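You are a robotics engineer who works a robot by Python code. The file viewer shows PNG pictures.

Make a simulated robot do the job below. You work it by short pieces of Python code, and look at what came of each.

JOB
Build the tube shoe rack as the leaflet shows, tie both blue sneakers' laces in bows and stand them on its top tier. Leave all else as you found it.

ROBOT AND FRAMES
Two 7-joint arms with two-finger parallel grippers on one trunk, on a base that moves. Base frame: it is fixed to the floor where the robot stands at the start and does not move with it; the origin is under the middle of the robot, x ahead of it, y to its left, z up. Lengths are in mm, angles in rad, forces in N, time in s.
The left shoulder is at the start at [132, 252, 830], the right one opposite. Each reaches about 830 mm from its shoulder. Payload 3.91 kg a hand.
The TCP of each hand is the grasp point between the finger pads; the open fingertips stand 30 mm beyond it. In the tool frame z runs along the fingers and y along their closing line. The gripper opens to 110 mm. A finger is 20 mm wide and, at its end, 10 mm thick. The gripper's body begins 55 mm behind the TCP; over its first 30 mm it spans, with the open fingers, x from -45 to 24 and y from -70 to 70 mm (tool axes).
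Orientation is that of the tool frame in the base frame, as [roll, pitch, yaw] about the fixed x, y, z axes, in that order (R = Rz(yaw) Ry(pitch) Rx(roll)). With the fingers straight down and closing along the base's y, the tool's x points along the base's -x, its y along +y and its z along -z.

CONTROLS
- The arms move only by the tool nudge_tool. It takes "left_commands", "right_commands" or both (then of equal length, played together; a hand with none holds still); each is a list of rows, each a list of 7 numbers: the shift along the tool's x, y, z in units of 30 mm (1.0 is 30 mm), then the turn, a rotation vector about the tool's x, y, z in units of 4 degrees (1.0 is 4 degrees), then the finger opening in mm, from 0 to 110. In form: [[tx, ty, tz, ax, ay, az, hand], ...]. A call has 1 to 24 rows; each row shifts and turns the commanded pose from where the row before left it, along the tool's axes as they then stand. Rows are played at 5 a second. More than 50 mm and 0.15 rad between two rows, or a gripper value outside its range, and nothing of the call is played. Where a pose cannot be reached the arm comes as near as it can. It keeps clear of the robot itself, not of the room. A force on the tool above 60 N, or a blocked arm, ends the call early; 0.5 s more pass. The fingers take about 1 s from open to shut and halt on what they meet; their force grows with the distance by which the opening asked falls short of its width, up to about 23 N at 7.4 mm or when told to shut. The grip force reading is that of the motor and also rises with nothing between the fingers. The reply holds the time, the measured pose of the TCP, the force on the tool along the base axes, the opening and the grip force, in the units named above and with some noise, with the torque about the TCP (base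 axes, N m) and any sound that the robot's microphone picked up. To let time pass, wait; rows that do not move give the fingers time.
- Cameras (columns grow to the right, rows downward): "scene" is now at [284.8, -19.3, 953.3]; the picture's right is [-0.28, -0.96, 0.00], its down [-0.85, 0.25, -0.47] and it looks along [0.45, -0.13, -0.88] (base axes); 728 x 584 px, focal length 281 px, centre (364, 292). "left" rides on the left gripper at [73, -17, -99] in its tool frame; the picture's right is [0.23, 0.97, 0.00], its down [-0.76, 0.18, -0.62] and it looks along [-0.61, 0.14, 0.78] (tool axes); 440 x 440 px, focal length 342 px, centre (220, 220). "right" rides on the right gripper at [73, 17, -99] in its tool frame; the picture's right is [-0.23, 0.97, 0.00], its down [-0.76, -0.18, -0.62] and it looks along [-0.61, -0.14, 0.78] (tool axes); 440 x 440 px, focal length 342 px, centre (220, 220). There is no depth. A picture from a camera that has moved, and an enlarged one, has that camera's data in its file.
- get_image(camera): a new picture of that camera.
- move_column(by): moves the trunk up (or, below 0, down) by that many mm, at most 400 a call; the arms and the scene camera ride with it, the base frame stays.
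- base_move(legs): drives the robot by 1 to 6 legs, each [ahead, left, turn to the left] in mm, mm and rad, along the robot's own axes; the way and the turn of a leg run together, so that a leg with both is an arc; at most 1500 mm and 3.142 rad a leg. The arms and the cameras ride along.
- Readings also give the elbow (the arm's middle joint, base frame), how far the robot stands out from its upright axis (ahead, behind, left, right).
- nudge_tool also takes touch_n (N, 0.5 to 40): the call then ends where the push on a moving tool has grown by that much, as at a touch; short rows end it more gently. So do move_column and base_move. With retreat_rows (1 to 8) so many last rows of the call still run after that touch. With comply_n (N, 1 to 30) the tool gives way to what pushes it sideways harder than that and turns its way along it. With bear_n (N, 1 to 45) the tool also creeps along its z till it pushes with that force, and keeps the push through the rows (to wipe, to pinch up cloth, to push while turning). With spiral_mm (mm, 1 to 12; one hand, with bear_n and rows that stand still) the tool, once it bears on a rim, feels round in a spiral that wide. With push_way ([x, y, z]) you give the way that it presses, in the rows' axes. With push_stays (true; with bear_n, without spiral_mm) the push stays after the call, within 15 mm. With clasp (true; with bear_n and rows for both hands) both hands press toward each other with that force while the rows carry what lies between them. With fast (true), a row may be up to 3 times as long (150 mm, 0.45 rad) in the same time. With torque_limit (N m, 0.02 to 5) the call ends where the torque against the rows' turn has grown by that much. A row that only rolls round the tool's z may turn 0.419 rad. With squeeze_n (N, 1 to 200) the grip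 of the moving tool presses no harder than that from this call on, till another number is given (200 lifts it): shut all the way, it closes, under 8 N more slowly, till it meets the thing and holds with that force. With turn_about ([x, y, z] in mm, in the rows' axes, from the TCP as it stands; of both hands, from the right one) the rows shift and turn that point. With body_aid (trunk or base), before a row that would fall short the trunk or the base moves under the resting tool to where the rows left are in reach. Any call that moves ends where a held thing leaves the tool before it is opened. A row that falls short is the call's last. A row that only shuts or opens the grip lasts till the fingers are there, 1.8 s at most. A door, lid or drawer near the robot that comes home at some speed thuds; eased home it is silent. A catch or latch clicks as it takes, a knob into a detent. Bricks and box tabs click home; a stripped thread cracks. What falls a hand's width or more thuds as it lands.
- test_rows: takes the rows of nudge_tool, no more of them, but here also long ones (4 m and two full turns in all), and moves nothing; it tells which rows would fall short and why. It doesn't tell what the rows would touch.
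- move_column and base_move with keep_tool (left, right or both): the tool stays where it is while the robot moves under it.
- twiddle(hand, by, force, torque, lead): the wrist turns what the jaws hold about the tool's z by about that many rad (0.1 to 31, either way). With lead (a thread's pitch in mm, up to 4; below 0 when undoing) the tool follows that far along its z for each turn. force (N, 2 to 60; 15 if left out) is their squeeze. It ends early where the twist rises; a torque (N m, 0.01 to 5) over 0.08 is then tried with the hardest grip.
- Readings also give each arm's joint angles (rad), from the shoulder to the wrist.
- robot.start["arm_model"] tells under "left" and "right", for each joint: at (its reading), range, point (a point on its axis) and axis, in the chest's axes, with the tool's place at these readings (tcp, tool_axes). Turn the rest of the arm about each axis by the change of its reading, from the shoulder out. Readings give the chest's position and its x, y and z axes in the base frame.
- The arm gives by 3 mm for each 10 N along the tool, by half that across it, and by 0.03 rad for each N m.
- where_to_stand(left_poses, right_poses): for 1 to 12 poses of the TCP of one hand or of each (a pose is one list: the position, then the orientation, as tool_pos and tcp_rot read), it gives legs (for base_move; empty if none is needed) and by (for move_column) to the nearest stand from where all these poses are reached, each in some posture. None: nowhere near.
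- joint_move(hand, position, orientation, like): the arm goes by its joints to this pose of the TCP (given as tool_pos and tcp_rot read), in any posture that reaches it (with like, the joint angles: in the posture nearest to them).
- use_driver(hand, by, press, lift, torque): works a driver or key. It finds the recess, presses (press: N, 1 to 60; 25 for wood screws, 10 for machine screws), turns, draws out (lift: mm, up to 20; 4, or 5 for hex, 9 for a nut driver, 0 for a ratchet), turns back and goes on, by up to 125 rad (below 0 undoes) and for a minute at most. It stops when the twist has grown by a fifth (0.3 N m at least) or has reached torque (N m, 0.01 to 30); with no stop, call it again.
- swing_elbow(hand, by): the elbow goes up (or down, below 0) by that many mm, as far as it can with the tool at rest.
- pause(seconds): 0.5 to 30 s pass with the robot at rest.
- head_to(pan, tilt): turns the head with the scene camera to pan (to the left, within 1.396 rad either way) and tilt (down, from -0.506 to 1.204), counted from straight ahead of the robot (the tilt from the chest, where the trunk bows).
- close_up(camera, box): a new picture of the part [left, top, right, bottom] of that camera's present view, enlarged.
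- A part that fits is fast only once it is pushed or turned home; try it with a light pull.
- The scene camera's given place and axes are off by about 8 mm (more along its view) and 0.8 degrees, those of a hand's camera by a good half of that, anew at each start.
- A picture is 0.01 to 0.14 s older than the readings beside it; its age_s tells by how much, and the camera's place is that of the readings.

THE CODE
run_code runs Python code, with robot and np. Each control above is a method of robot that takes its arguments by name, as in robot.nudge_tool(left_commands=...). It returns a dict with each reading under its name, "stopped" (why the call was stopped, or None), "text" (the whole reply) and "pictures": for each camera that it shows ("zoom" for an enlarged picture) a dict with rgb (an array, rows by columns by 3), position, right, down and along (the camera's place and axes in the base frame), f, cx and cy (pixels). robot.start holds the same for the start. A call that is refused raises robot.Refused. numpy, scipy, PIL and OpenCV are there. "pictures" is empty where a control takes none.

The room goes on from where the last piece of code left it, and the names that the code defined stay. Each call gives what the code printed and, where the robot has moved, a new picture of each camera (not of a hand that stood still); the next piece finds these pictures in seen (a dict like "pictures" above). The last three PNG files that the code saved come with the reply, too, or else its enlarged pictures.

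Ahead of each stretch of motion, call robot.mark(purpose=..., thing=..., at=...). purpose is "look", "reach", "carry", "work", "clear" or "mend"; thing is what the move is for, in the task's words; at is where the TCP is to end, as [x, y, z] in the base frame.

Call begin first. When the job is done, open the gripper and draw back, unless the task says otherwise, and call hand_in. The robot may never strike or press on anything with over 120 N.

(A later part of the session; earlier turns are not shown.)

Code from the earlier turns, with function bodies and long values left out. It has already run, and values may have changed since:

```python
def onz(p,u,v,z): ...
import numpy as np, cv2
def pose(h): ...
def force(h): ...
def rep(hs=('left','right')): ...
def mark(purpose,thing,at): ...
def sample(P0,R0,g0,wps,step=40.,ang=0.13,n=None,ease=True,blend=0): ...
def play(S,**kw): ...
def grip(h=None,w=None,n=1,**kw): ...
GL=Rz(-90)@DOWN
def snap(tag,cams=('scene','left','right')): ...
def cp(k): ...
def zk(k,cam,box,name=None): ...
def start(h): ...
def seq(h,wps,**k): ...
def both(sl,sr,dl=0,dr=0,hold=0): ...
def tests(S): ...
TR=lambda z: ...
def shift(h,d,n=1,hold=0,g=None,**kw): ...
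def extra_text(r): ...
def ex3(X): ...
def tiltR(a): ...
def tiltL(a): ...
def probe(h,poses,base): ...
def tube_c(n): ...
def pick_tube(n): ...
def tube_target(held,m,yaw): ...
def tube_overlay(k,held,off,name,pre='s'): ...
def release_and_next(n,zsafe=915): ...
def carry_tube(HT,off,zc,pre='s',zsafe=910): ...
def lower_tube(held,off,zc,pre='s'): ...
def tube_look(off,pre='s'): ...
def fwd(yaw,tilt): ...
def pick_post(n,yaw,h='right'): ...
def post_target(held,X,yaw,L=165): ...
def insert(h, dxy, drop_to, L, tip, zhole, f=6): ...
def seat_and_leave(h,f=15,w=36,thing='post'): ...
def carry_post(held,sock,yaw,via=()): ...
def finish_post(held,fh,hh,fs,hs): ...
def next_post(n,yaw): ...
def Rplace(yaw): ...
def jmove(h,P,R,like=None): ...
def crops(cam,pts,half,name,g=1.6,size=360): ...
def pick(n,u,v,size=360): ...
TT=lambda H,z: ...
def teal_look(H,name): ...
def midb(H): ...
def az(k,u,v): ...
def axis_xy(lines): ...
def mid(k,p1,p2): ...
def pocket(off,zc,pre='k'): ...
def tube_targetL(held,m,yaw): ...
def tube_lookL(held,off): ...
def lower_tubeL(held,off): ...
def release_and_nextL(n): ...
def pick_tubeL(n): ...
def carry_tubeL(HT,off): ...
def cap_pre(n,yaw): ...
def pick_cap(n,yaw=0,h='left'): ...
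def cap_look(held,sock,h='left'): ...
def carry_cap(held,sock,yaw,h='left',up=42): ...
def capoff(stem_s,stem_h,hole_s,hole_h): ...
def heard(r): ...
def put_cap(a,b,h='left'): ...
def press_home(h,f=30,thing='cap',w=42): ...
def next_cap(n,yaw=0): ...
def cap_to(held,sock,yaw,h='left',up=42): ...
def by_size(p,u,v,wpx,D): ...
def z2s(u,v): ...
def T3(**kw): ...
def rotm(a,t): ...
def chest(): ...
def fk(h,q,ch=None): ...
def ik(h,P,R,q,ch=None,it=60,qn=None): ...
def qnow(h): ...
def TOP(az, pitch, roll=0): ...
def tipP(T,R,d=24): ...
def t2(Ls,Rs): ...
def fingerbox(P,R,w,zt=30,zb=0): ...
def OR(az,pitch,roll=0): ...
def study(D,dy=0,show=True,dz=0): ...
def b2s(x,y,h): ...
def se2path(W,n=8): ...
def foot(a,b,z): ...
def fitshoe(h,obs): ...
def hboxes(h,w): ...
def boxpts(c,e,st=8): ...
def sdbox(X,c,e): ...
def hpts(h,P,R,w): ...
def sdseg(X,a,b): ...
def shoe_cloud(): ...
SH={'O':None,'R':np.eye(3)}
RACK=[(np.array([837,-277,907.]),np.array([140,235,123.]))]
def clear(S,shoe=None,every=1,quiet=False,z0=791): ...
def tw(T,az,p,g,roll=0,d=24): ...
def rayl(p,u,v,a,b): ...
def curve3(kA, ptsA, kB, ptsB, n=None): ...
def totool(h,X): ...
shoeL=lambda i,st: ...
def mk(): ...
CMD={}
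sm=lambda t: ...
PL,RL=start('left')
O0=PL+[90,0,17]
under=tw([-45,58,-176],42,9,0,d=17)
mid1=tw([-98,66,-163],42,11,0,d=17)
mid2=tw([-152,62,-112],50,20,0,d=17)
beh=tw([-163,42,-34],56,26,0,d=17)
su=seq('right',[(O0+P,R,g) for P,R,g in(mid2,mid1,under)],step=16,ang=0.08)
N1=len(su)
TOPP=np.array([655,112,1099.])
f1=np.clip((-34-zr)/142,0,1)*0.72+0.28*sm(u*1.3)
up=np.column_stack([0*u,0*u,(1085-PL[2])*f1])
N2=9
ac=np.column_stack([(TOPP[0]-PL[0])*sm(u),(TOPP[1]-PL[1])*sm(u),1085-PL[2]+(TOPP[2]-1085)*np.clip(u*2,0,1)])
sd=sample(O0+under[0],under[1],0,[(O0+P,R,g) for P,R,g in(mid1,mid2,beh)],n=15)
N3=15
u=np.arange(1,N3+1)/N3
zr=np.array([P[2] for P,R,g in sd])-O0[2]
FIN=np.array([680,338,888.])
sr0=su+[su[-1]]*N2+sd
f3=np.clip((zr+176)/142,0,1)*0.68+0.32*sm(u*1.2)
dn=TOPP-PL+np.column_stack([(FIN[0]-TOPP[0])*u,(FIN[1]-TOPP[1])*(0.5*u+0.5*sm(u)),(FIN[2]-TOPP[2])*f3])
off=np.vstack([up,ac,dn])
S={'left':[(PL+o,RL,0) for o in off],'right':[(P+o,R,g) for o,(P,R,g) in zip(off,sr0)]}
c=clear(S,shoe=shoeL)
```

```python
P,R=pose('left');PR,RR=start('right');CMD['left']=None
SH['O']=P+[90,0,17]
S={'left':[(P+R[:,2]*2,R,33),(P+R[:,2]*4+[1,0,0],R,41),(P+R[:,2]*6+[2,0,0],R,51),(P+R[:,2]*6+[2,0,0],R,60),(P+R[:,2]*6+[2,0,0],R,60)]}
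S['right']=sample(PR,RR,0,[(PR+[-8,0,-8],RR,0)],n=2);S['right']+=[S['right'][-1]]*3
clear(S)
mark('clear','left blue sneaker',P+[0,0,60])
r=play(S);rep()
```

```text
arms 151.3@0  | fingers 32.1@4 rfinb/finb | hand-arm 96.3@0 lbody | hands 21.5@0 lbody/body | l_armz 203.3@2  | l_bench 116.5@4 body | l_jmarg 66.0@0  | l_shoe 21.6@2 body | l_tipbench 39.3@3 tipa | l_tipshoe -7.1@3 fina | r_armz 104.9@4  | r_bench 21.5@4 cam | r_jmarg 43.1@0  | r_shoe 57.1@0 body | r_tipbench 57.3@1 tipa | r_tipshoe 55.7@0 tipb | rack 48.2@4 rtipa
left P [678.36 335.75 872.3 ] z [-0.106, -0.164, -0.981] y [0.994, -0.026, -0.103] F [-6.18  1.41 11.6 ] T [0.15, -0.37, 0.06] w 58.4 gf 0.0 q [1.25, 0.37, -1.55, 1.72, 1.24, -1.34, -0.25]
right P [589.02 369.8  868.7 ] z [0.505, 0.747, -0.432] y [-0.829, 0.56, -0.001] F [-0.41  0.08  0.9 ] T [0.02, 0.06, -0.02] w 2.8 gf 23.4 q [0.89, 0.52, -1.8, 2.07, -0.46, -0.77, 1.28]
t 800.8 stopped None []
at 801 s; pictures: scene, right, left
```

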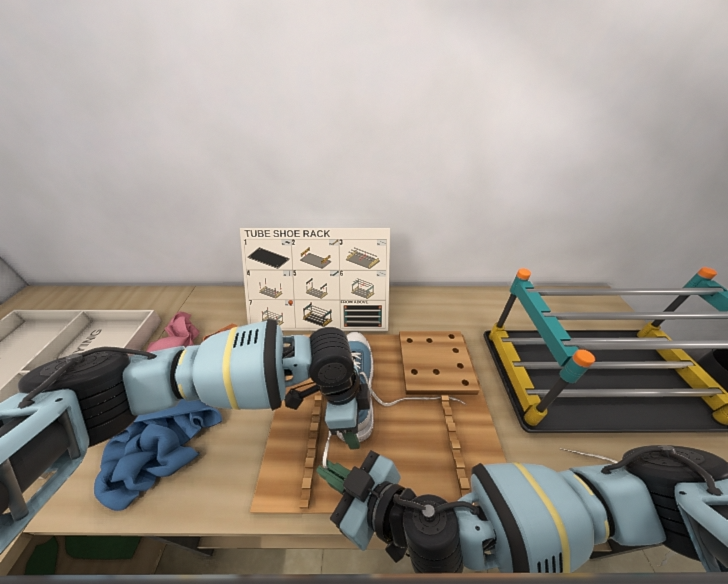

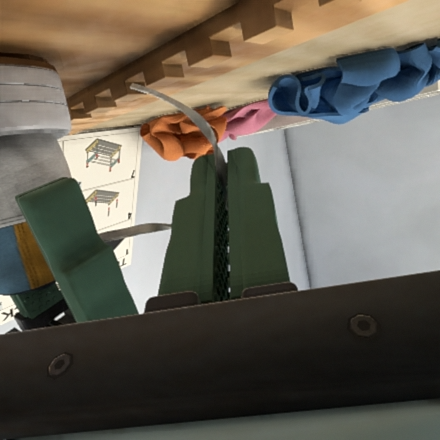

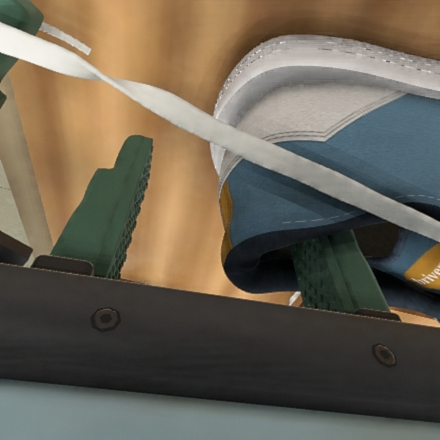

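```python
mark('mend','left blue sneaker (stuck on the finger)',pose('left')[0]+[4,0,-8])
for k in range(2):
    r=shift('left',[2,-0.5,-4.5],n=2,hold=2);rep('left')
    if force('left')[2]<6 or force('left')[2]>32: break
```

```text
left P [679.54 336.64 871.7 ] z [-0.098, -0.169, -0.981] y [0.995, -0.027, -0.095] F [-11.55   4.32  20.8 ] T [0.04, -0.68, 0.09] w 57.2 gf 0.1 q [1.25, 0.37, -1.55, 1.71, 1.23, -1.33, -0.25]
t 801.6 stopped None []
left P [684.5  336.89 859.8 ] z [-0.115, -0.167, -0.979] y [0.993, -0.023, -0.113] F [ 0.4   0.15 -0.2 ] T [-0.02, 0.05, -0.01] w 60.0 gf 0.2 q [1.24, 0.36, -1.56, 1.66, 1.24, -1.32, -0.28]
t 802.6 stopped None []
at 803 s; pictures: scene, left
```

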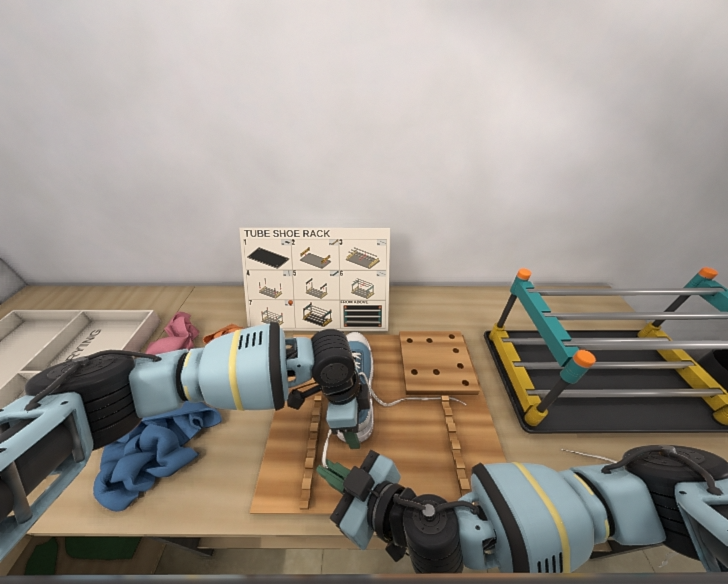

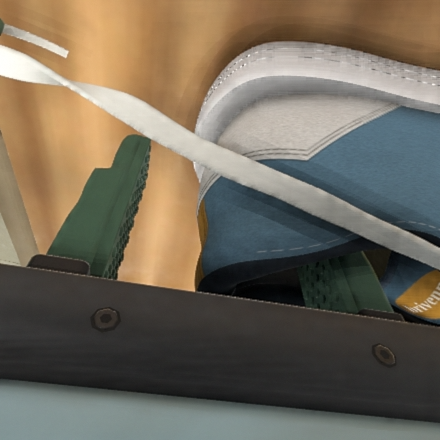

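```python
P,R=pose('left')
mark('clear','left blue sneaker',P+[4,12,72])
r=shift('left',-R[:,2]*72+[-4,0,0],n=9,touch_n=2.5);rep()
snap('n0')
```

```text
left P [689.83 346.33 927.2 ] z [-0.116, -0.169, -0.979] y [0.993, -0.024, -0.114] F [0.52 0.42 0.  ] T [-0.01, 0.02, 0.01] w 60.0 gf 0.0 q [1.33, 0.41, -1.48, 1.78, 1.33, -1.43, -0.24]
right P [589.53 367.81 869.2 ] z [0.503, 0.747, -0.435] y [-0.83, 0.558, -0.001] F [ 0.62 -1.05 -0.2 ] T [-0.0, -0.03, 0.0] w 2.8 gf 23.2 q [0.89, 0.52, -1.8, 2.07, -0.46, -0.77, 1.28]
t 806.0 stopped None []
at 806 s; pictures: scene, left
```

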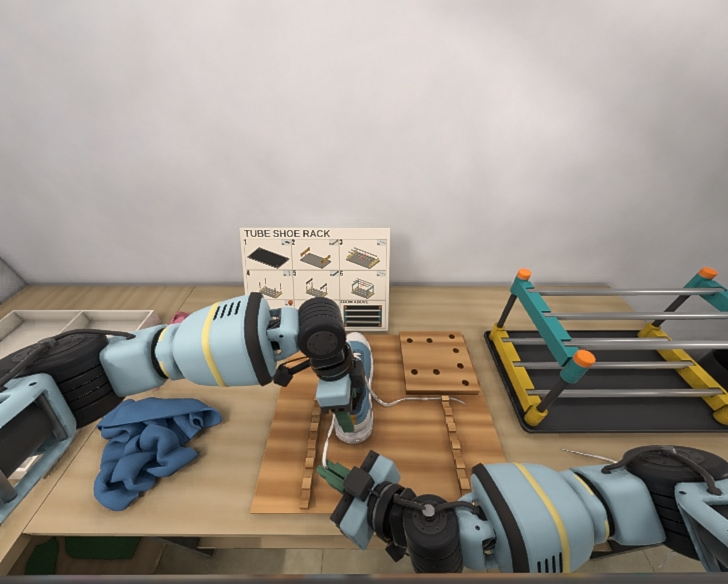

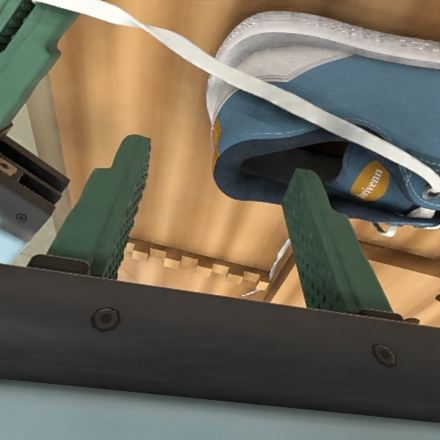

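```python
zk('n0z','scene',[360,360,480,450],'a.png')
SH['O']=np.array([782,337,893.]);O=SH['O']
PL,RL=start('left');PR,RR=start('right')
sl=seq('left',[(PL+[-10,30,35],RL,45),([640,480,985],GL,35),([600,470,985],GL,30),([610,330,950],GL,24),([690,215,905],GL,22),([752,178,868],GL,22)],step=28)
sr=seq('right',[tw(O+[-150,40,30],60,28,0,d=17),tw(O+[-60,35,130],75,35,0,d=17),tw(O+[45,45,165],100,48,0,d=17)],step=26)
print(len(sl),len(sr))
sl2=sl[:9]+[sl[8]]*3+sl[9:]
S=both(sl2,sr,dr=4);tests(S);clear(S)
```

```text
22 14
every row is in reach
arms 72.2@23  | fingers 46.1@8 rtipa/tipa | hand-arm 15.3@24 rcam | hands 26.2@12 rbody/flange | l_armz 209.0@24  | l_bench 132.0@24 body | l_jmarg 11.1@24  | l_shoe 66.8@24 cam | l_tipbench 47.0@24 tipa | l_tipshoe 12.5@0 tipa | r_armz 104.8@0  | r_bench 21.5@3 cam | r_jmarg 0.0@15  | r_shoe 63.8@5 body | r_tipbench 57.3@0 tipa | r_tipshoe 45.7@7 tipb | rack 27.7@24 ltipa
at 806 s; pictures: scene, a.png
```

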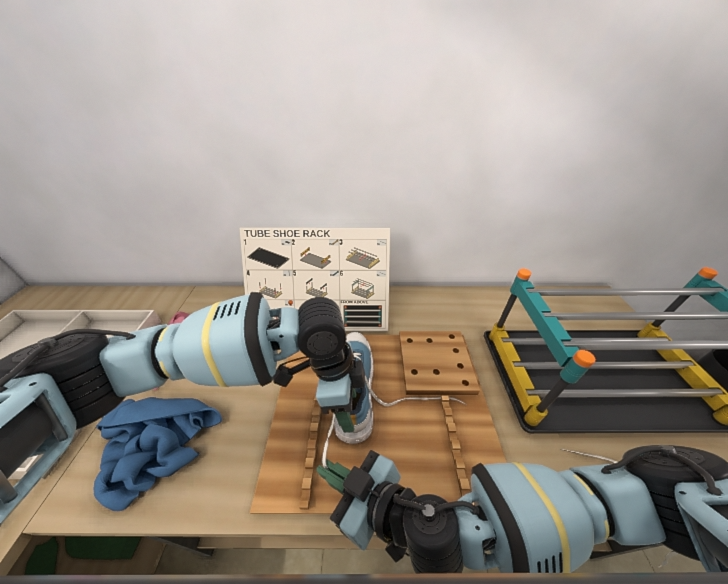

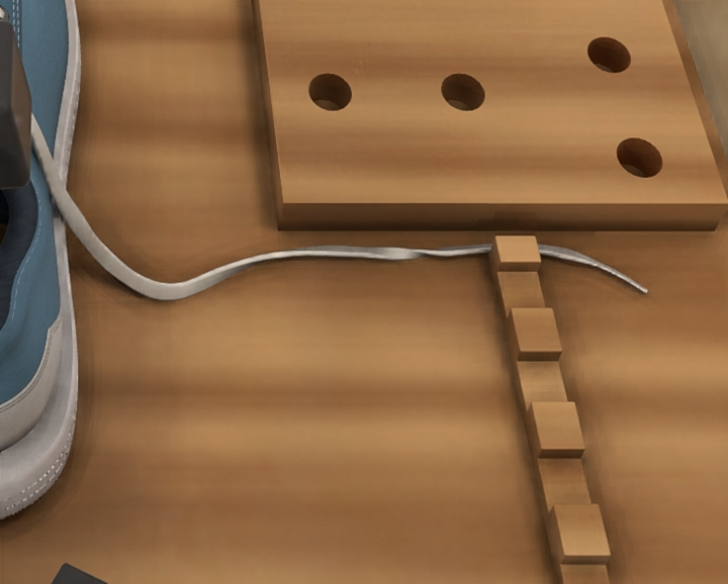

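```python
p=cp('n0z')
for uv in[(165,291),(230,266),(290,253),(360,253),(420,254),(490,249),(545,251),(580,258),(612,272),(647,292)]: print(uv,onz(p,*uv,793))
print('block',onz(p,283,230,791),onz(p,716,231,791),'batten',onz(p,498,237,807),onz(p,537,237,807))
q=qnow('left')
for P,R in[([610,330,950],GL),([690,215,905],GL),([750,150,868],GL),([755,88,868],GL),([755,88,822],GL),([755,88,822],OR(-110,86))]:
    q,e,ps=ik('left',np.array(P,float),R,q,qn=np.array([1.3,0.2,-1.8,1.5,1.1,-1.3,0]));print(P,q,round(e,1),np.round(ps[3]),np.round(ps[5]))
print(t2([([640,400,960],GL,24),([690,215,905],GL,22),([755,88,868],GL,22),([755,88,822],OR(-110,88),22)],None))
```

```text
(165, 291) [753.12 260.6  793.  ]
(230, 266) [763.27 234.41 793.  ]
(290, 253) [768.62 210.2  793.  ]
(360, 253) [768.55 182.53 793.  ]
(420, 254) [768.08 158.9  793.  ]
(490, 249) [770.1  130.83 793.  ]
(545, 251) [769.21 109.26 793.  ]
(580, 258) [766.26  96.15 793.  ]
(612, 272) [760.45  85.04 793.  ]
(647, 292) [752.29  73.57 793.  ]
block [779.43 211.54 791.  ] [778.58  38.3  791.  ] batten [767.63 130.69 807.  ] [767.6  115.52 807.  ]
[610, 330, 950] [ 1.49  0.29 -1.68  2.04  1.27 -1.52  0.2 ] 0.0 [ 643.  636. 1164.] [ 610.  330. 1140.]
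[690, 215, 905] [ 1.42 -0.07 -1.67  1.39  1.26 -1.45 -0.07] 0.0 [ 639.  516. 1142.] [ 690.  215. 1095.]
[750, 150, 868] [ 1.35 -0.4  -1.64  0.66  1.27 -1.35 -0.44] 14.1 [ 599.  411. 1134.] [ 756.  157. 1055.]
[755, 88, 868] [ 1.33 -0.4  -1.56  0.03  1.35 -1.21 -1.03] 268.0 [ 597.  411. 1131.] [ 864.  308. 1014.]
[755, 88, 822] [ 1.23 -0.4  -1.63  0.03  1.26 -1.22 -0.73] 334.3 [ 584.  411. 1105.] [839. 308. 964.]
[755, 88, 822] [ 1.24 -0.4  -1.59  0.03  1.31 -1.18 -1.14] 312.1 [ 585.  411. 1107.] [840. 308. 966.]
left hand would fall short: row 3, 4 (row 3: the arm would meet the robot's body; short by 82.0 mm and 0.0 rad; no clear posture reaches the last pose from here; it does with the base 71.0 mm ahead and -71.0 to the left; with body_aid the robot looks for a place from which the rows are in reach)
at 806 s; pictures: scene
```

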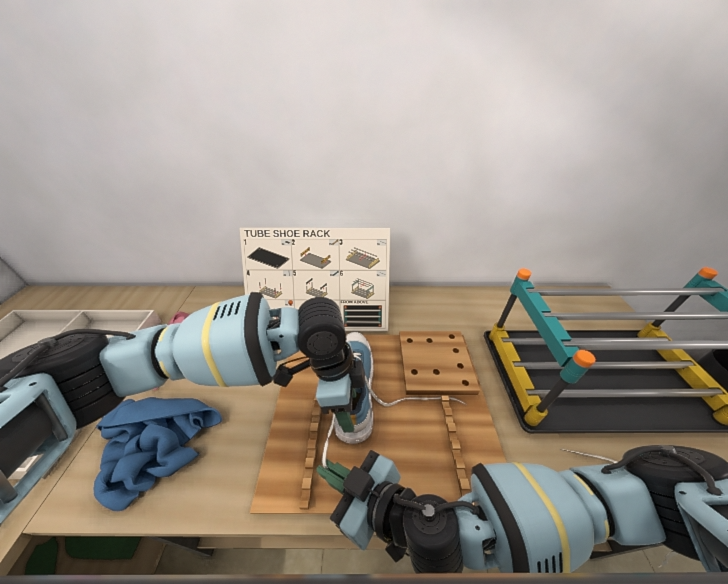

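```python
RB=OR(-72,90)
sl=seq('left',[(PL+[-10,30,35],RL,45),([640,470,985],GL,35),([605,465,985],GL,30),([615,340,945],OR(-85,90),24),([700,255,885],OR(-78,90),20),([755,243,852],RB,20)],step=28)
sr=seq('right',[tw(O+[-150,40,30],60,28,0,d=17),tw(O+[-60,40,125],75,36,0,d=17),tw(O+[55,58,160],98,48,0,d=17)],step=26)
print(len(sl),len(sr))
sl2=sl[:8]+[sl[7]]*4+sl[8:]
S=both(sl2,sr,dr=3);tests(S);clear(S)
Sx={h:s+[s[-1]] for h,s in S.items()};Sx['left'][-1]=(np.array([760,243,821.]),RB,12);clear({h:s[-1:] for h,s in Sx.items()})
```

```text
20 14
every row is in reach
arms 78.2@23  | fingers 49.9@7 rtipa/tipa | hand-arm 2.8@23 rcam | hands 41.2@8 rbody/dark | l_armz 193.0@23  | l_bench 116.0@23 body | l_jmarg 19.7@6  | l_shoe 33.7@23 body | l_tipbench 31.0@23 tipa | l_tipshoe 11.5@18 tipa | r_armz 104.8@0  | r_bench 21.5@2 cam | r_jmarg 0.0@13  | r_shoe 63.8@4 body | r_tipbench 57.3@0 tipa | r_tipshoe 45.7@6 tipb | rack 27.3@23 ltipa
arms 101.9@0  | fingers 216.0@0 rtipa/fina | hand-arm 12.7@0 rcam | hands 77.0@0 rcam/flange | l_armz 162.0@0  | l_bench 85.0@0 body | l_jmarg 29.3@0  | l_shoe 8.1@0 cam | l_tipbench 0.0@0 tipa | l_tipshoe 28.2@0 fina | r_armz 358.0@0  | r_bench 266.1@0 cam | r_jmarg 0.0@0  | r_shoe 181.5@0 cam | r_tipbench 245.6@0 tipa | r_tipshoe 153.8@0 tipa | rack 23.5@0 ltipa
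at 806 s; pictures: scene
```

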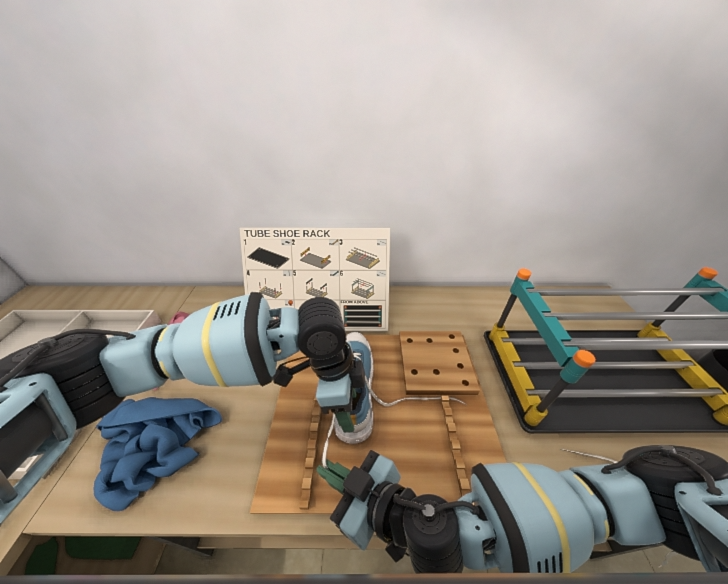

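```python
RB=OR(-72,93)
sl=seq('left',[(PL+[-10,30,35],RL,45),([640,470,985],GL,35),([605,465,985],GL,30),([615,335,950],OR(-85,90),24),([695,250,885],OR(-78,92),20),([756,238,850],RB,20)],step=28)
sl2=sl[:8]+[sl[7]]*4+sl[8:]
for az,pt,pos in[(90,68,[60,60,160]),(80,70,[70,65,155]),(70,62,[75,70,150])]:
    sr=seq('right',[tw(O+[-150,40,30],60,30,0,d=17),tw(O+[-60,42,125],68,45,0,d=17),tw(O+pos,az,pt,0,d=17)],step=26)
    S=both(sl2,sr,dr=3);print(az,pt,len(sr));tests(S);clear(S)
    q=qnow('right')
    for P,R,g in sr: q,e,ps=ik('right',P,R,q,it=25)
    print(q,e,np.round(ps[3]))
```

```text
90 68 14
every row is in reach
arms 78.2@13  | fingers 47.3@7 ltipa/tipa | hand-arm 22.0@23 rcam | hands 23.8@9 rbody/dark | l_armz 190.7@23  | l_bench 112.6@23 body | l_jmarg 18.8@6  | l_shoe 39.1@23 body | l_tipbench 28.5@23 tipa | l_tipshoe 12.6@0 tipa | r_armz 104.8@0  | r_bench 21.5@2 cam | r_jmarg 32.5@6  | r_shoe 64.0@4 body | r_tipbench 57.3@0 tipa | r_tipshoe 45.4@6 tipb | rack 23.2@23 ltipa
[ 1.94  0.04 -1.93  1.12  2.14 -1.03 -0.65] 0.009208585907104199 [ 657.   79. 1304.]
80 70 15
every row is in reach
arms 59.4@13  | fingers 45.1@7 ltipa/tipa | hand-arm 16.1@23 rcam | hands 15.9@13 lbody/body | l_armz 190.7@23  | l_bench 112.6@23 body | l_jmarg 18.8@6  | l_shoe 39.1@23 body | l_tipbench 28.5@23 tipa | l_tipshoe 12.6@0 tipa | r_armz 104.8@0  | r_bench 21.5@2 cam | r_jmarg 32.4@6  | r_shoe 64.0@4 body | r_tipbench 57.3@0 tipa | r_tipshoe 45.4@6 tipb | rack 23.2@23 ltipa
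[ 1.95 -0.   -1.97  1.1   2.11 -1.   -0.45] 0.008192196048228014 [ 656.   93. 1308.]
70 62 15
every row is in reach
arms 55.7@13  | fingers 45.4@7 ltipa/tipa | hand-arm -10.9@23 rcam | hands 11.1@13 lbody/body | l_armz 190.7@23  | l_bench 112.6@23 body | l_jmarg 18.8@6  | l_shoe 39.1@23 body | l_tipbench 28.5@23 tipa | l_tipshoe 12.6@0 tipa | r_armz 104.8@0  | r_bench 21.5@2 cam | r_jmarg 32.4@6  | r_shoe 64.0@4 body | r_tipbench 57.3@0 tipa | r_tipshoe 45.4@6 tipb | rack 23.2@23 ltipa
[ 1.95  0.07 -1.99  1.24  2.01 -0.79 -0.2 ] 0.0036146178826921877 [ 657.   69. 1307.]
at 806 s; pictures: scene
```

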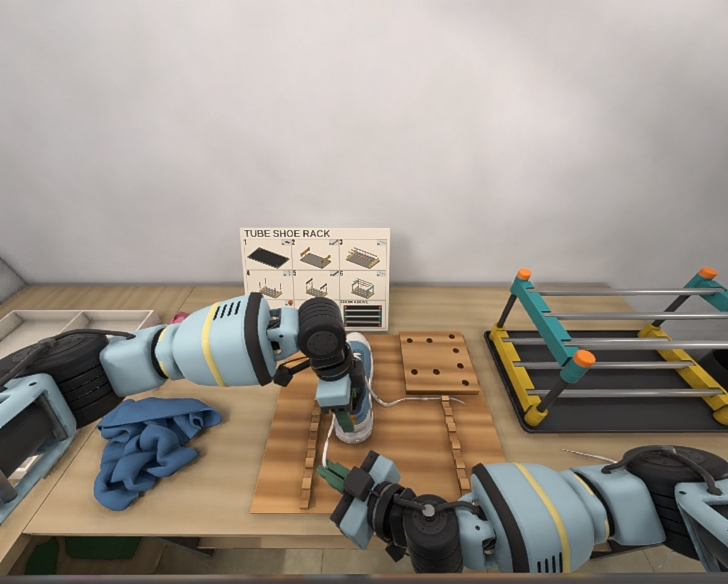

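```python
sl=seq('left',[(PL+[-10,32,35],RL,45),([640,480,975],GL,32),([615,490,960],GL,28)],step=26)
sr=seq('right',[tw(O+[-150,40,30],60,30,0,d=17),tw(O+[-60,42,125],70,46,0,d=17),tw(O+[60,60,158],92,70,0,d=17)],step=24)
S=both(sl,sr,dr=4);c=clear(S)
mark('work','outer lace of the left sneaker (hold it up)',sr[-1][0])
if tests(S) and c['hands'][0]>15: r=play(S);rep();snap('n1');zk('n1z','scene',[290,310,450,460],'a.png')
```

```text
arms 136.8@13  | fingers 50.1@0 ltipb/finb | hand-arm 78.2@13 rbody | hands 47.7@0 ltipb/body | l_armz 273.6@0  | l_bench 187.2@0 body | l_jmarg 20.3@19  | l_shoe 89.9@0 body | l_tipbench 110.2@0 tipa | l_tipshoe 11.3@0 tipa | r_armz 104.8@0  | r_bench 21.5@3 cam | r_jmarg 31.6@14  | r_shoe 64.0@5 body | r_tipbench 57.3@0 tipa | r_tipshoe 46.4@7 tipb | rack 48.2@3 rtipa
every row is in reach
left P [616.21 491.14 961.4 ] z [-0.001, 0.006, -1.0] y [1.0, 0.002, -0.001] F [-0.41  0.08  1.2 ] T [0.02, 0.0, -0.01] w 28.2 gf 0.1 q [1.38, 0.83, -1.53, 2.31, 1.24, -1.57, -0.09]
right P [ 839.03  392.62 1069.6 ] z [-0.011, 0.347, -0.938] y [-0.999, -0.037, -0.002] F [-0.49 -0.11 -2.1 ] T [-0.03, -0.02, 0.02] w 2.8 gf 22.5 q [1.94, 0.02, -1.93, 1.1, 2.14, -1.06, -0.68]
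t 811.4 stopped None []
at 811 s; pictures: scene, right, left, a.png
```

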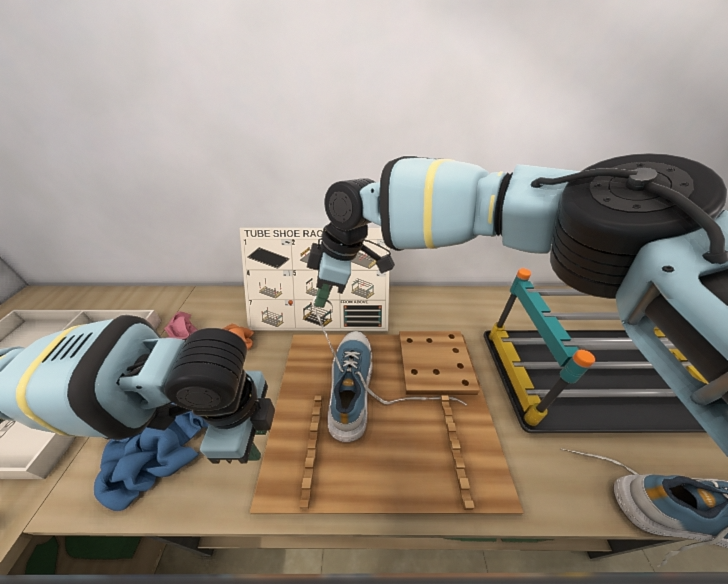

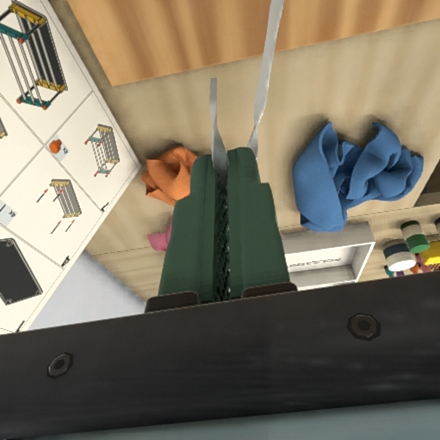

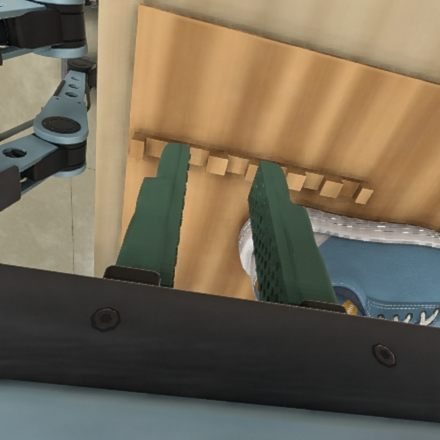

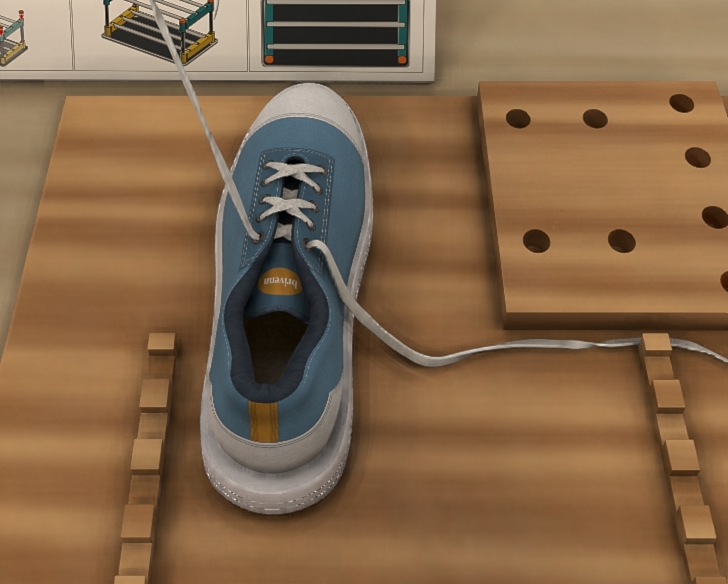

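```python
PR,RR=start('right')
sl=seq('left',[([618,345,950],OR(-85,90),24),([695,255,885],OR(-78,92),20),([756,238,850],RB,20)],step=26)
sr=seq('right',[(PR+[-2,0,-14],RR,0)],step=5)
S=both(sl,sr,dl=1,hold=1);c=clear(S)
mark('reach','inner lace of the left sneaker',[760,240,821])
if tests(S) and min(c['hands'][0],c['hand-arm'][0])>3: r=play(S);rep();snap('n2');zk('n2lz','left',[120,30,340,250],'a.png')
```

```text
arms 79.0@10  | fingers 173.7@9 lfina/tipa | hand-arm 14.2@16 rbody | hands 75.0@10 lflange/body | l_armz 190.8@15  | l_bench 112.6@15 body | l_jmarg 20.4@0  | l_shoe 39.1@15 body | l_tipbench 28.5@15 tipa | l_tipshoe 9.4@9 tipa | r_armz 384.8@16  | r_bench 305.8@3 cam | r_jmarg 42.2@0  | r_shoe 203.7@3 body | r_tipbench 233.0@16 tipb | r_tipshoe 141.5@3 tipa | rack 23.2@16 ltipa
every row is in reach
left P [755.63 241.22 850.3 ] z [-0.024, 0.052, -0.998] y [0.952, 0.307, -0.007] F [ 0.64 -0.29  0.  ] T [-0.0, 0.01, 0.02] w 20.4 gf 0.0 q [1.28, -0.12, -1.56, 1.02, 1.14, -1.46, -0.08]
right P [ 836.72  390.71 1056.  ] z [-0.009, 0.348, -0.937] y [-0.999, -0.039, -0.005] F [-0.11 -0.72  0.3 ] T [-0.0, 0.01, 0.01] w 2.8 gf 22.9 q [1.92, 0.03, -1.94, 1.12, 2.12, -1.04, -0.68]
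t 815.1 stopped None []
at 815 s; pictures: scene, right, left, a.png
```

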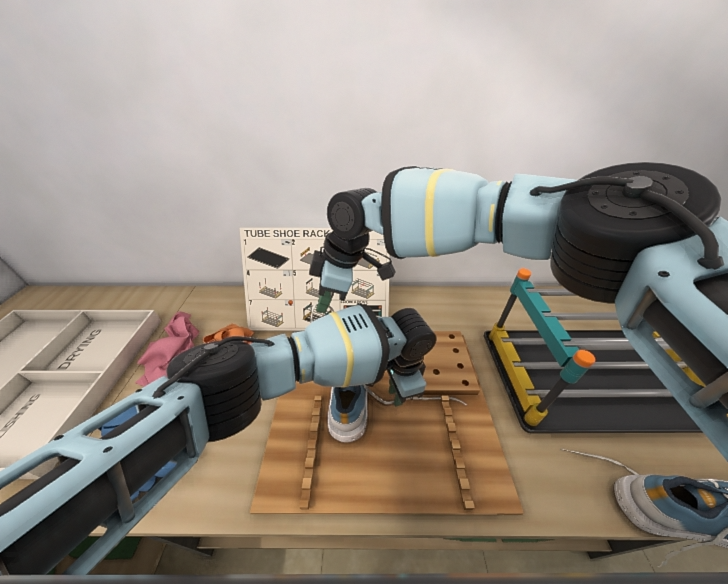

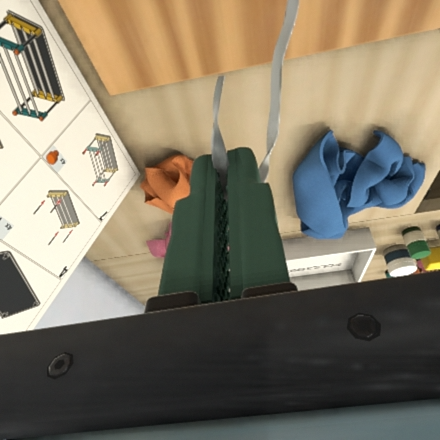

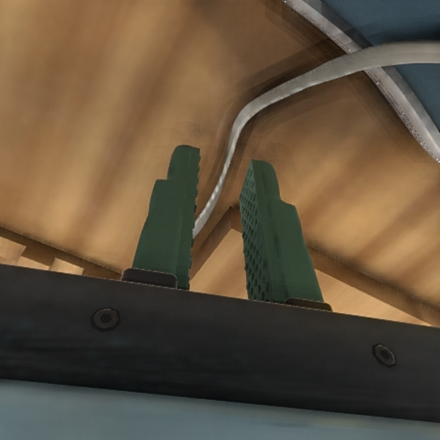

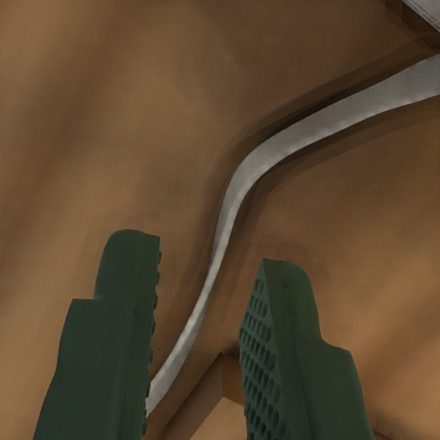

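```python
rep()
p=cp('n2lz');P,R=pose('left')
for uv in[(330,115),(265,155),(235,195),(220,245),(205,300),(185,345),(155,395)]:
    X=onz(p,*uv,793);print(uv,X,totool('left',X))
print('block corner',onz(p,222,352,791))
```

```text
left P [755.63 241.22 850.3 ] z [-0.024, 0.052, -0.998] y [0.952, 0.307, -0.007] F [ 0.64 -0.29  0.  ] T [-0.0, 0.01, 0.02] w 20.4 gf 0.0 q [1.28, -0.12, -1.56, 1.02, 1.14, -1.46, -0.08]
right P [ 836.72  390.71 1056.  ] z [-0.009, 0.348, -0.937] y [-0.999, -0.039, -0.005] F [-0.11 -0.72  0.3 ] T [-0.0, 0.01, 0.01] w 2.8 gf 22.9 q [1.92, 0.03, -1.94, 1.12, 2.12, -1.04, -0.68]
t 815.1 stopped None []
(330, 115) [764.79 284.29 793.  ] [34.86 22.32 59.24]
(265, 155) [757.2 269.2 793. ] [22.85 10.46 58.63]
(235, 195) [756.38 257.46 793.  ] [11.94  6.08 58.04]
(220, 245) [760.17 244.53 793.  ] [-1.51  5.72 57.27]
(205, 300) [765.11 229.09 793.  ] [-17.69   5.67  56.35]
(185, 345) [767.69 214.1  793.  ] [-32.72   3.53  55.5 ]
(155, 395) [768.89 194.64 793.  ] [-51.59  -1.3   54.46]
block corner [778.55 216.35 791.  ]
at 815 s; pictures: none, as the robot has not moved
```

```python
P,R=pose('left')
mark('reach','inner lace of the left sneaker',[760,243,821])
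r=shift('left',R[:,1]*5.5+[0,0,-20],n=2,g=15)
r=shift('left',[0,0,-14],n=7,touch_n=3);rep('left');snap('n3',('left',))
zk('n3lz','left',[130,60,330,260],'a.png')
```

```text
STOPPED: stopped in row 7 (left hand): the force on the tool changed by as much as was asked; the commanded pose now lies on the row's line, as far along as the tool got
left P [761.74 241.82 818.6 ] z [-0.014, 0.052, -0.999] y [0.951, 0.309, 0.003] F [-0.19  0.31 -0.5 ] T [-0.01, 0.0, -0.02] w 15.1 gf 0.1 q [1.24, -0.16, -1.57, 0.9, 1.11, -1.39, -0.14]
t 818.2 stopped stopped in row 7 (left hand): the force on the tool changed by as much as was asked; the commanded pose now lies on the row's line, as far along as the tool got []
at 818 s; pictures: scene, left, a.png
```

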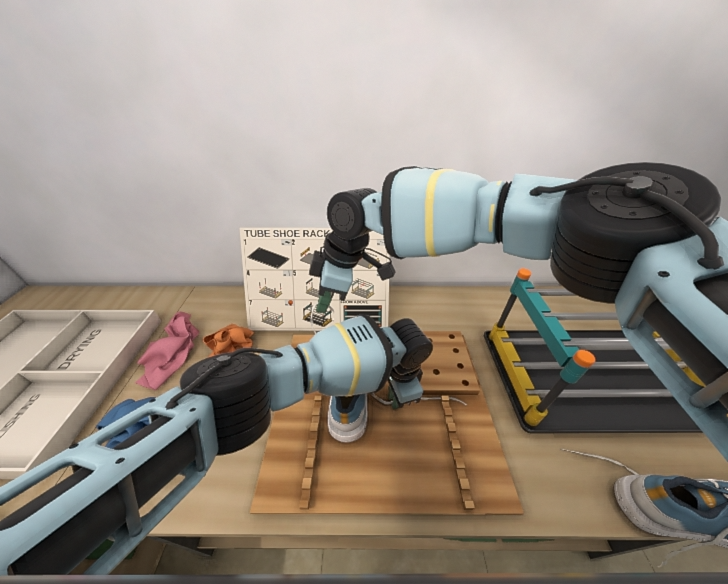

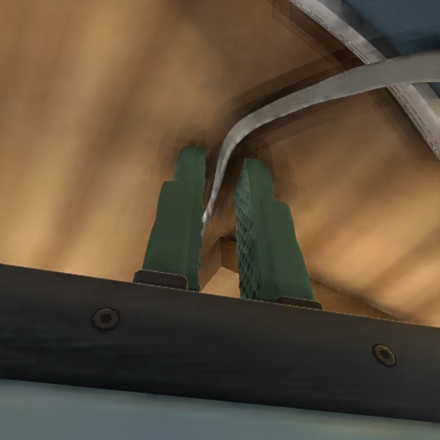

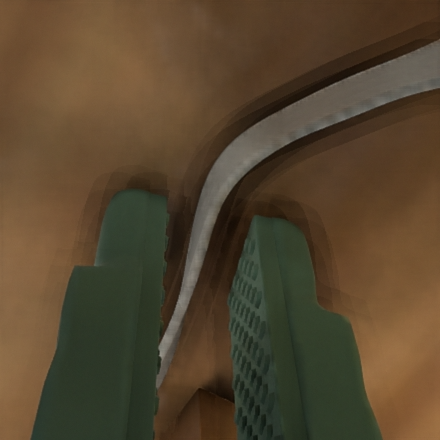

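```python
mark('work','inner lace of the left sneaker (slide toward its end)',[660,185,819])
r=shift('left',[-72,-30,0],n=7,g=10,bear_n=1.5);rep('left');extra_text(r);snap('n4',('left','scene'))
zk('n4lz','left',[110,40,350,280],'a.png')
```

```text
left P [689.93 211.56 817.9 ] z [-0.012, 0.055, -0.998] y [0.951, 0.308, 0.006] F [0.71 0.11 0.3 ] T [-0.03, 0.03, -0.01] w 9.9 gf 0.0 q [1.18, -0.15, -1.6, 1.14, 1.03, -1.45, 0.09]
t 820.0 stopped None []
  > stops so far: 1
at 820 s; pictures: scene, left, a.png
```

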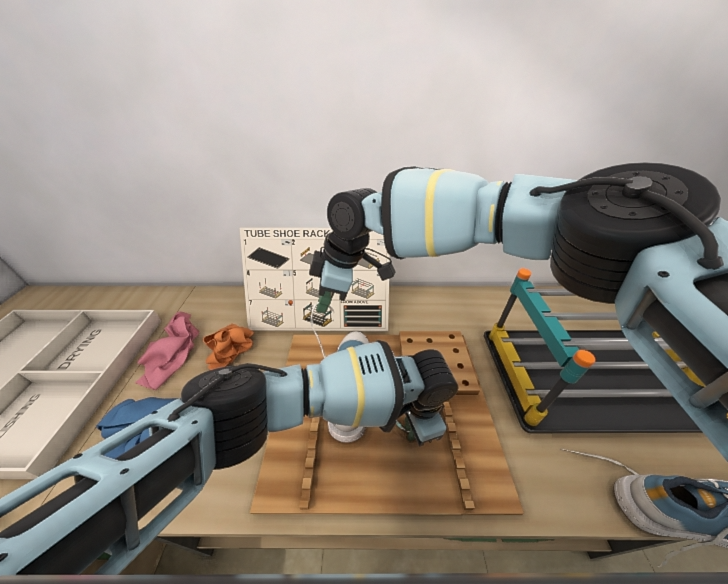

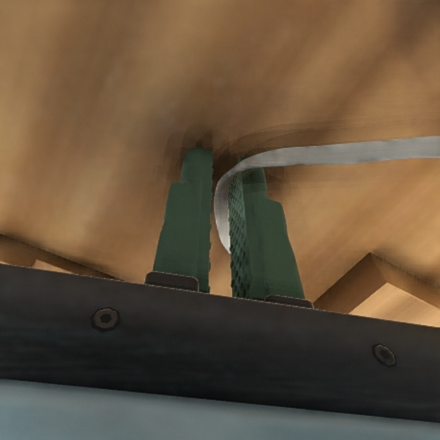

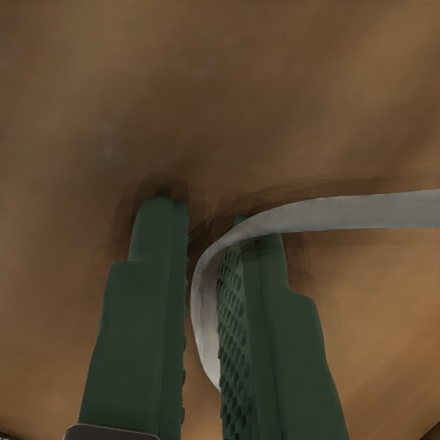

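```python
mark('work','inner lace of the left sneaker (slide toward its end)',[634,174,819])
r=shift('left',[-55,-37,0],n=6,g=10,bear_n=1.5);rep('left')
r=shift('left',[0,0,0.6],n=1,g=0)
r=grip('left',0);rep('left');snap('n5',('left','scene'))
zk('n5lz','left',[110,40,350,280],'a.png');zk('n5z','scene',[380,390,480,480],'b.png')
```

```text
left P [634.14 174.26 819.6 ] z [-0.013, 0.054, -0.998] y [0.951, 0.309, 0.005] F [ 0.35  0.28 -0.3 ] T [-0.02, 0.01, 0.0] w 10.3 gf 0.0 q [1.13, -0.23, -1.63, 1.19, 0.99, -1.49, 0.22]
t 821.9 stopped None []
left P [635.54 175.15 819.7 ] z [-0.013, 0.054, -0.998] y [0.952, 0.307, 0.005] F [ 1.22 -0.23 -0.1 ] T [0.01, -0.04, 0.06] w 2.3 gf 23.0 q [1.13, -0.23, -1.63, 1.19, 0.99, -1.49, 0.22]
t 823.2 stopped None []
at 823 s; pictures: scene, left, a.png, b.png
```

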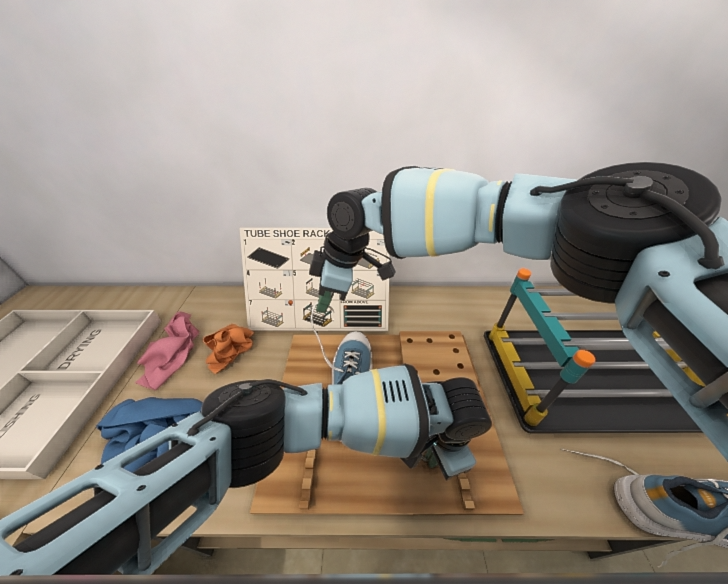

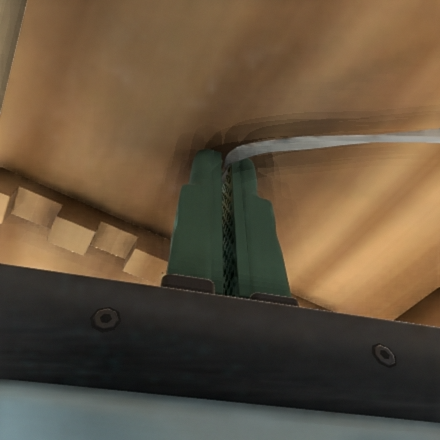

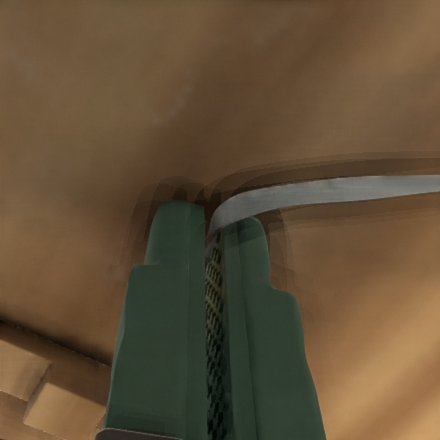

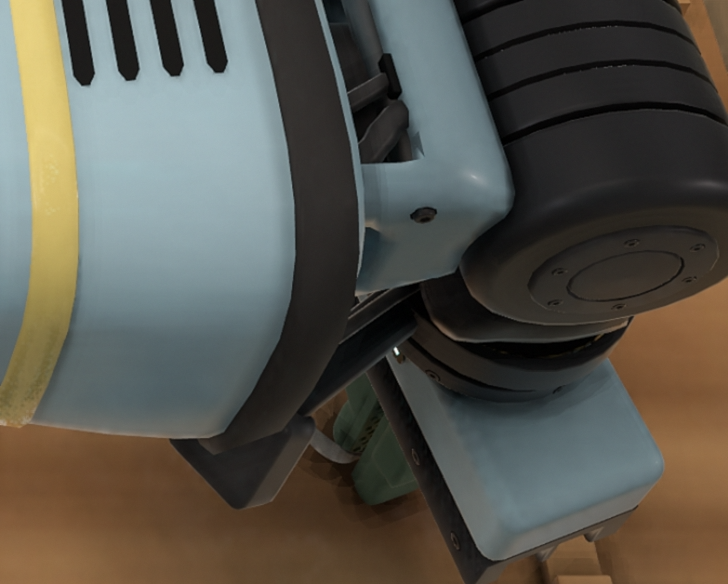

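```python
p=cp('n1z');eL=onz(p,256,238,893);eR=onz(p,312,244,893);print(eL,eR,'toe',onz(p,308,83,825),'heel',onz(p,262,403,893))
O=(eL+eR)/2;SH['O']=O;print(O)
PL,RL=start('left')
sl=seq('left',[(PL+[3,8,45],RL,0),tw(O+[-165,-50,15],-80,75,0,d=28),tw(O+[-165,60,70],-92,55,0,d=28)],step=26)
hB=148;bdir=OR(65,10)[:,2];W=O+[0,-15,hB]
sr=seq('right',[tw(O+[-10,45,150],80,55,0,d=17),tw(O+[-30,20,140],68,22,0,d=17),tw(W+bdir*45,65,10,0,d=17)],step=18,ang=0.1)
print(len(sl),len(sr))
S=both(sl,sr,dr=len(sl)-3,hold=1);tests(S);c=clear(S)
q=qnow('right')
for P,R,g in sr: q,e,ps=ik('right',P,R,q,it=25)
print(q,e,np.round(ps[3]))
```

```text
[779.64 362.52 893.  ] [775.68 330.83 893.  ] toe [951.93 338.6  825.  ] heel [685.16 354.07 893.  ]
[777.66 346.67 893.  ]
14 14
every row is in reach
arms 108.9@4  | fingers 121.3@20 rtipa/fina | hand-arm 89.4@3 rbody | hands 75.4@19 rtipa/body | l_armz 173.7@0  | l_bench 95.1@0 body | l_jmarg 18.8@0  | l_shoe 68.4@5 body | l_tipbench 11.3@0 tipb | l_tipshoe 60.8@8 tipa | r_armz 220.2@25  | r_bench 156.1@24 cam | r_jmarg 31.2@17  | r_shoe 68.9@25 cam | r_tipbench 228.0@21 tipa | r_tipshoe 125.1@21 tipb | rack 37.9@0 ltipb
[ 1.21  0.58 -1.46  1.82  0.35 -0.15  0.76] 0.0009006529896554418 [ 584.  -93. 1104.]
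at 823 s; pictures: scene
```

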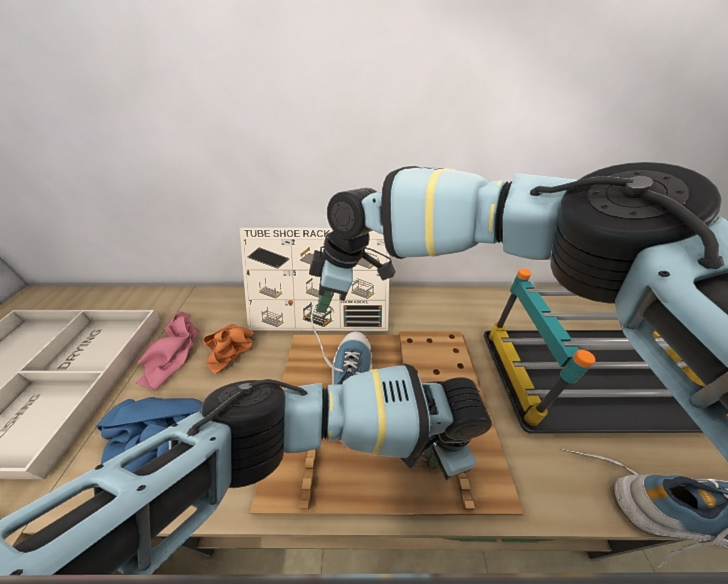

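```python
sl=seq('left',[(PL+[3,10,50],RL,0),tw(O+[-165,-75,70],-80,72,0,d=28),tw(O+[-150,55,175],-95,48,0,d=28)],step=26)
S=both(sl,sr,dr=len(sl)-3,hold=1);c=clear(S)
mark('work','laces of the left sneaker (starting knot)',sr[-1][0])
if tests(S) and min(c['hands'][0],c['hand-arm'][0])>10: r=play(S);rep();snap('p0');zk('p0z','scene',[270,290,450,450],'a.png')
```

```text
arms 86.0@5  | fingers 98.1@22 ltipa/fina | hand-arm 87.1@3 rbody | hands 56.4@21 ltipa/body | l_armz 174.1@0  | l_bench 95.5@0 body | l_jmarg 18.9@0  | l_shoe 93.3@0 cam | l_tipbench 11.8@0 tipb | l_tipshoe 92.8@6 tipa | r_armz 220.2@27  | r_bench 156.1@26 cam | r_jmarg 31.2@19  | r_shoe 68.9@27 cam | r_tipbench 228.0@23 tipa | r_tipshoe 125.1@23 tipb | rack 38.3@0 ltipb
every row is in reach
left P [ 629.5   419.53 1087.9 ] z [-0.062, -0.667, -0.742] y [0.996, -0.086, -0.006] F [-0.77  0.24 -0.8 ] T [-0.02, 0.01, 0.01] w 2.3 gf 23.0 q [1.16, 0.92, -0.97, 2.31, 1.67, -1.2, -0.4]
right P [ 788.66  356.35 1036.8 ] z [0.414, 0.893, -0.178] y [-0.907, 0.421, -0.002] F [ 0.22  0.23 -0.3 ] T [-0.02, 0.03, -0.01] w 2.8 gf 23.4 q [1.22, 0.58, -1.46, 1.82, 0.38, -0.15, 0.73]
t 830.1 stopped None []
at 830 s; pictures: scene, right, left, a.png
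```

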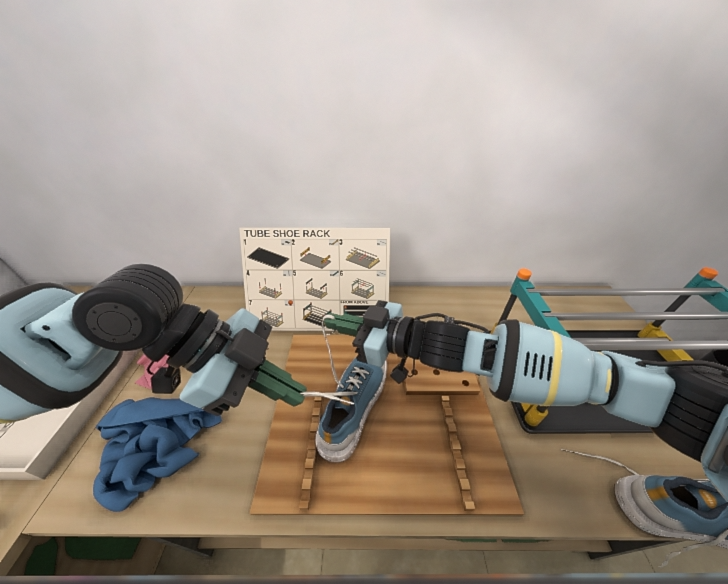

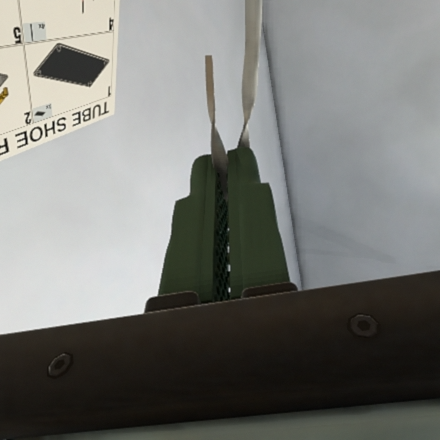

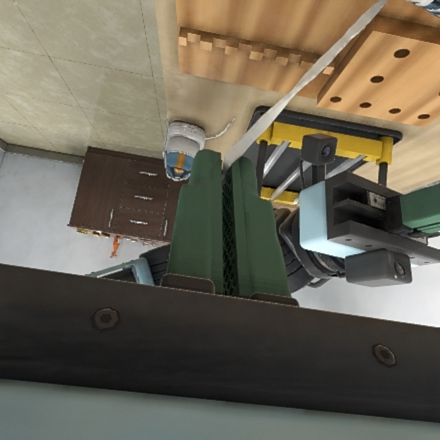

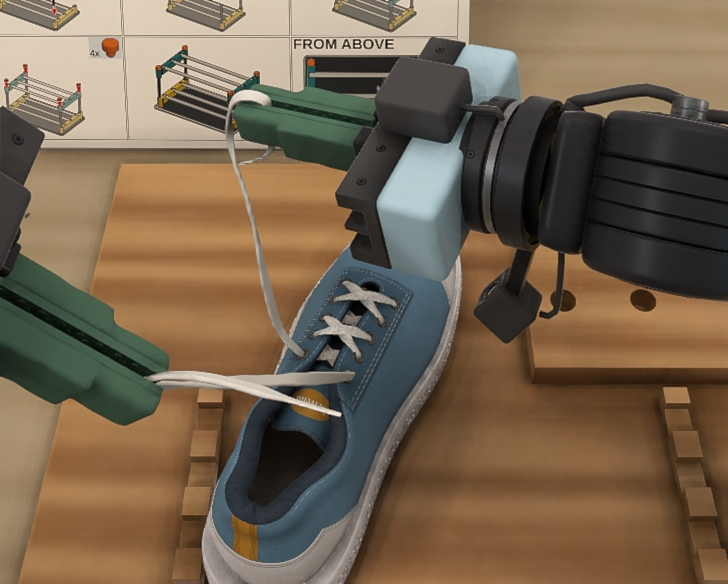

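```python
p=cp('p0z');eL=onz(p,300,353,893);eR=onz(p,351,376,893);print(eL,eR,np.linalg.norm(eL-eR),'heel',onz(p,245,518,893),'e1',onz(p,339,287,875),onz(p,394,302,875))
P,R=pose('left');pad=P+R[:,2]*27+R[:,0]*10;print('B len',np.linalg.norm(pad-eR))
P,R=pose('right');pad=P+R[:,2]*30;print('A dist',np.linalg.norm(pad-eL))
zk('p0z2','scene',[295,340,405,470],'a.png')
```

```text
[742.98 359.93 893.  ] [728.73 330.39 893.  ] 32.80283811075541 heel [651.55 382.6  893.  ] e1 [798.46 339.68 875.  ] [787.66 305.38 875.  ]
B len 210.96152145950927
A dist 151.94595612436757
at 830 s; pictures: a.png
```

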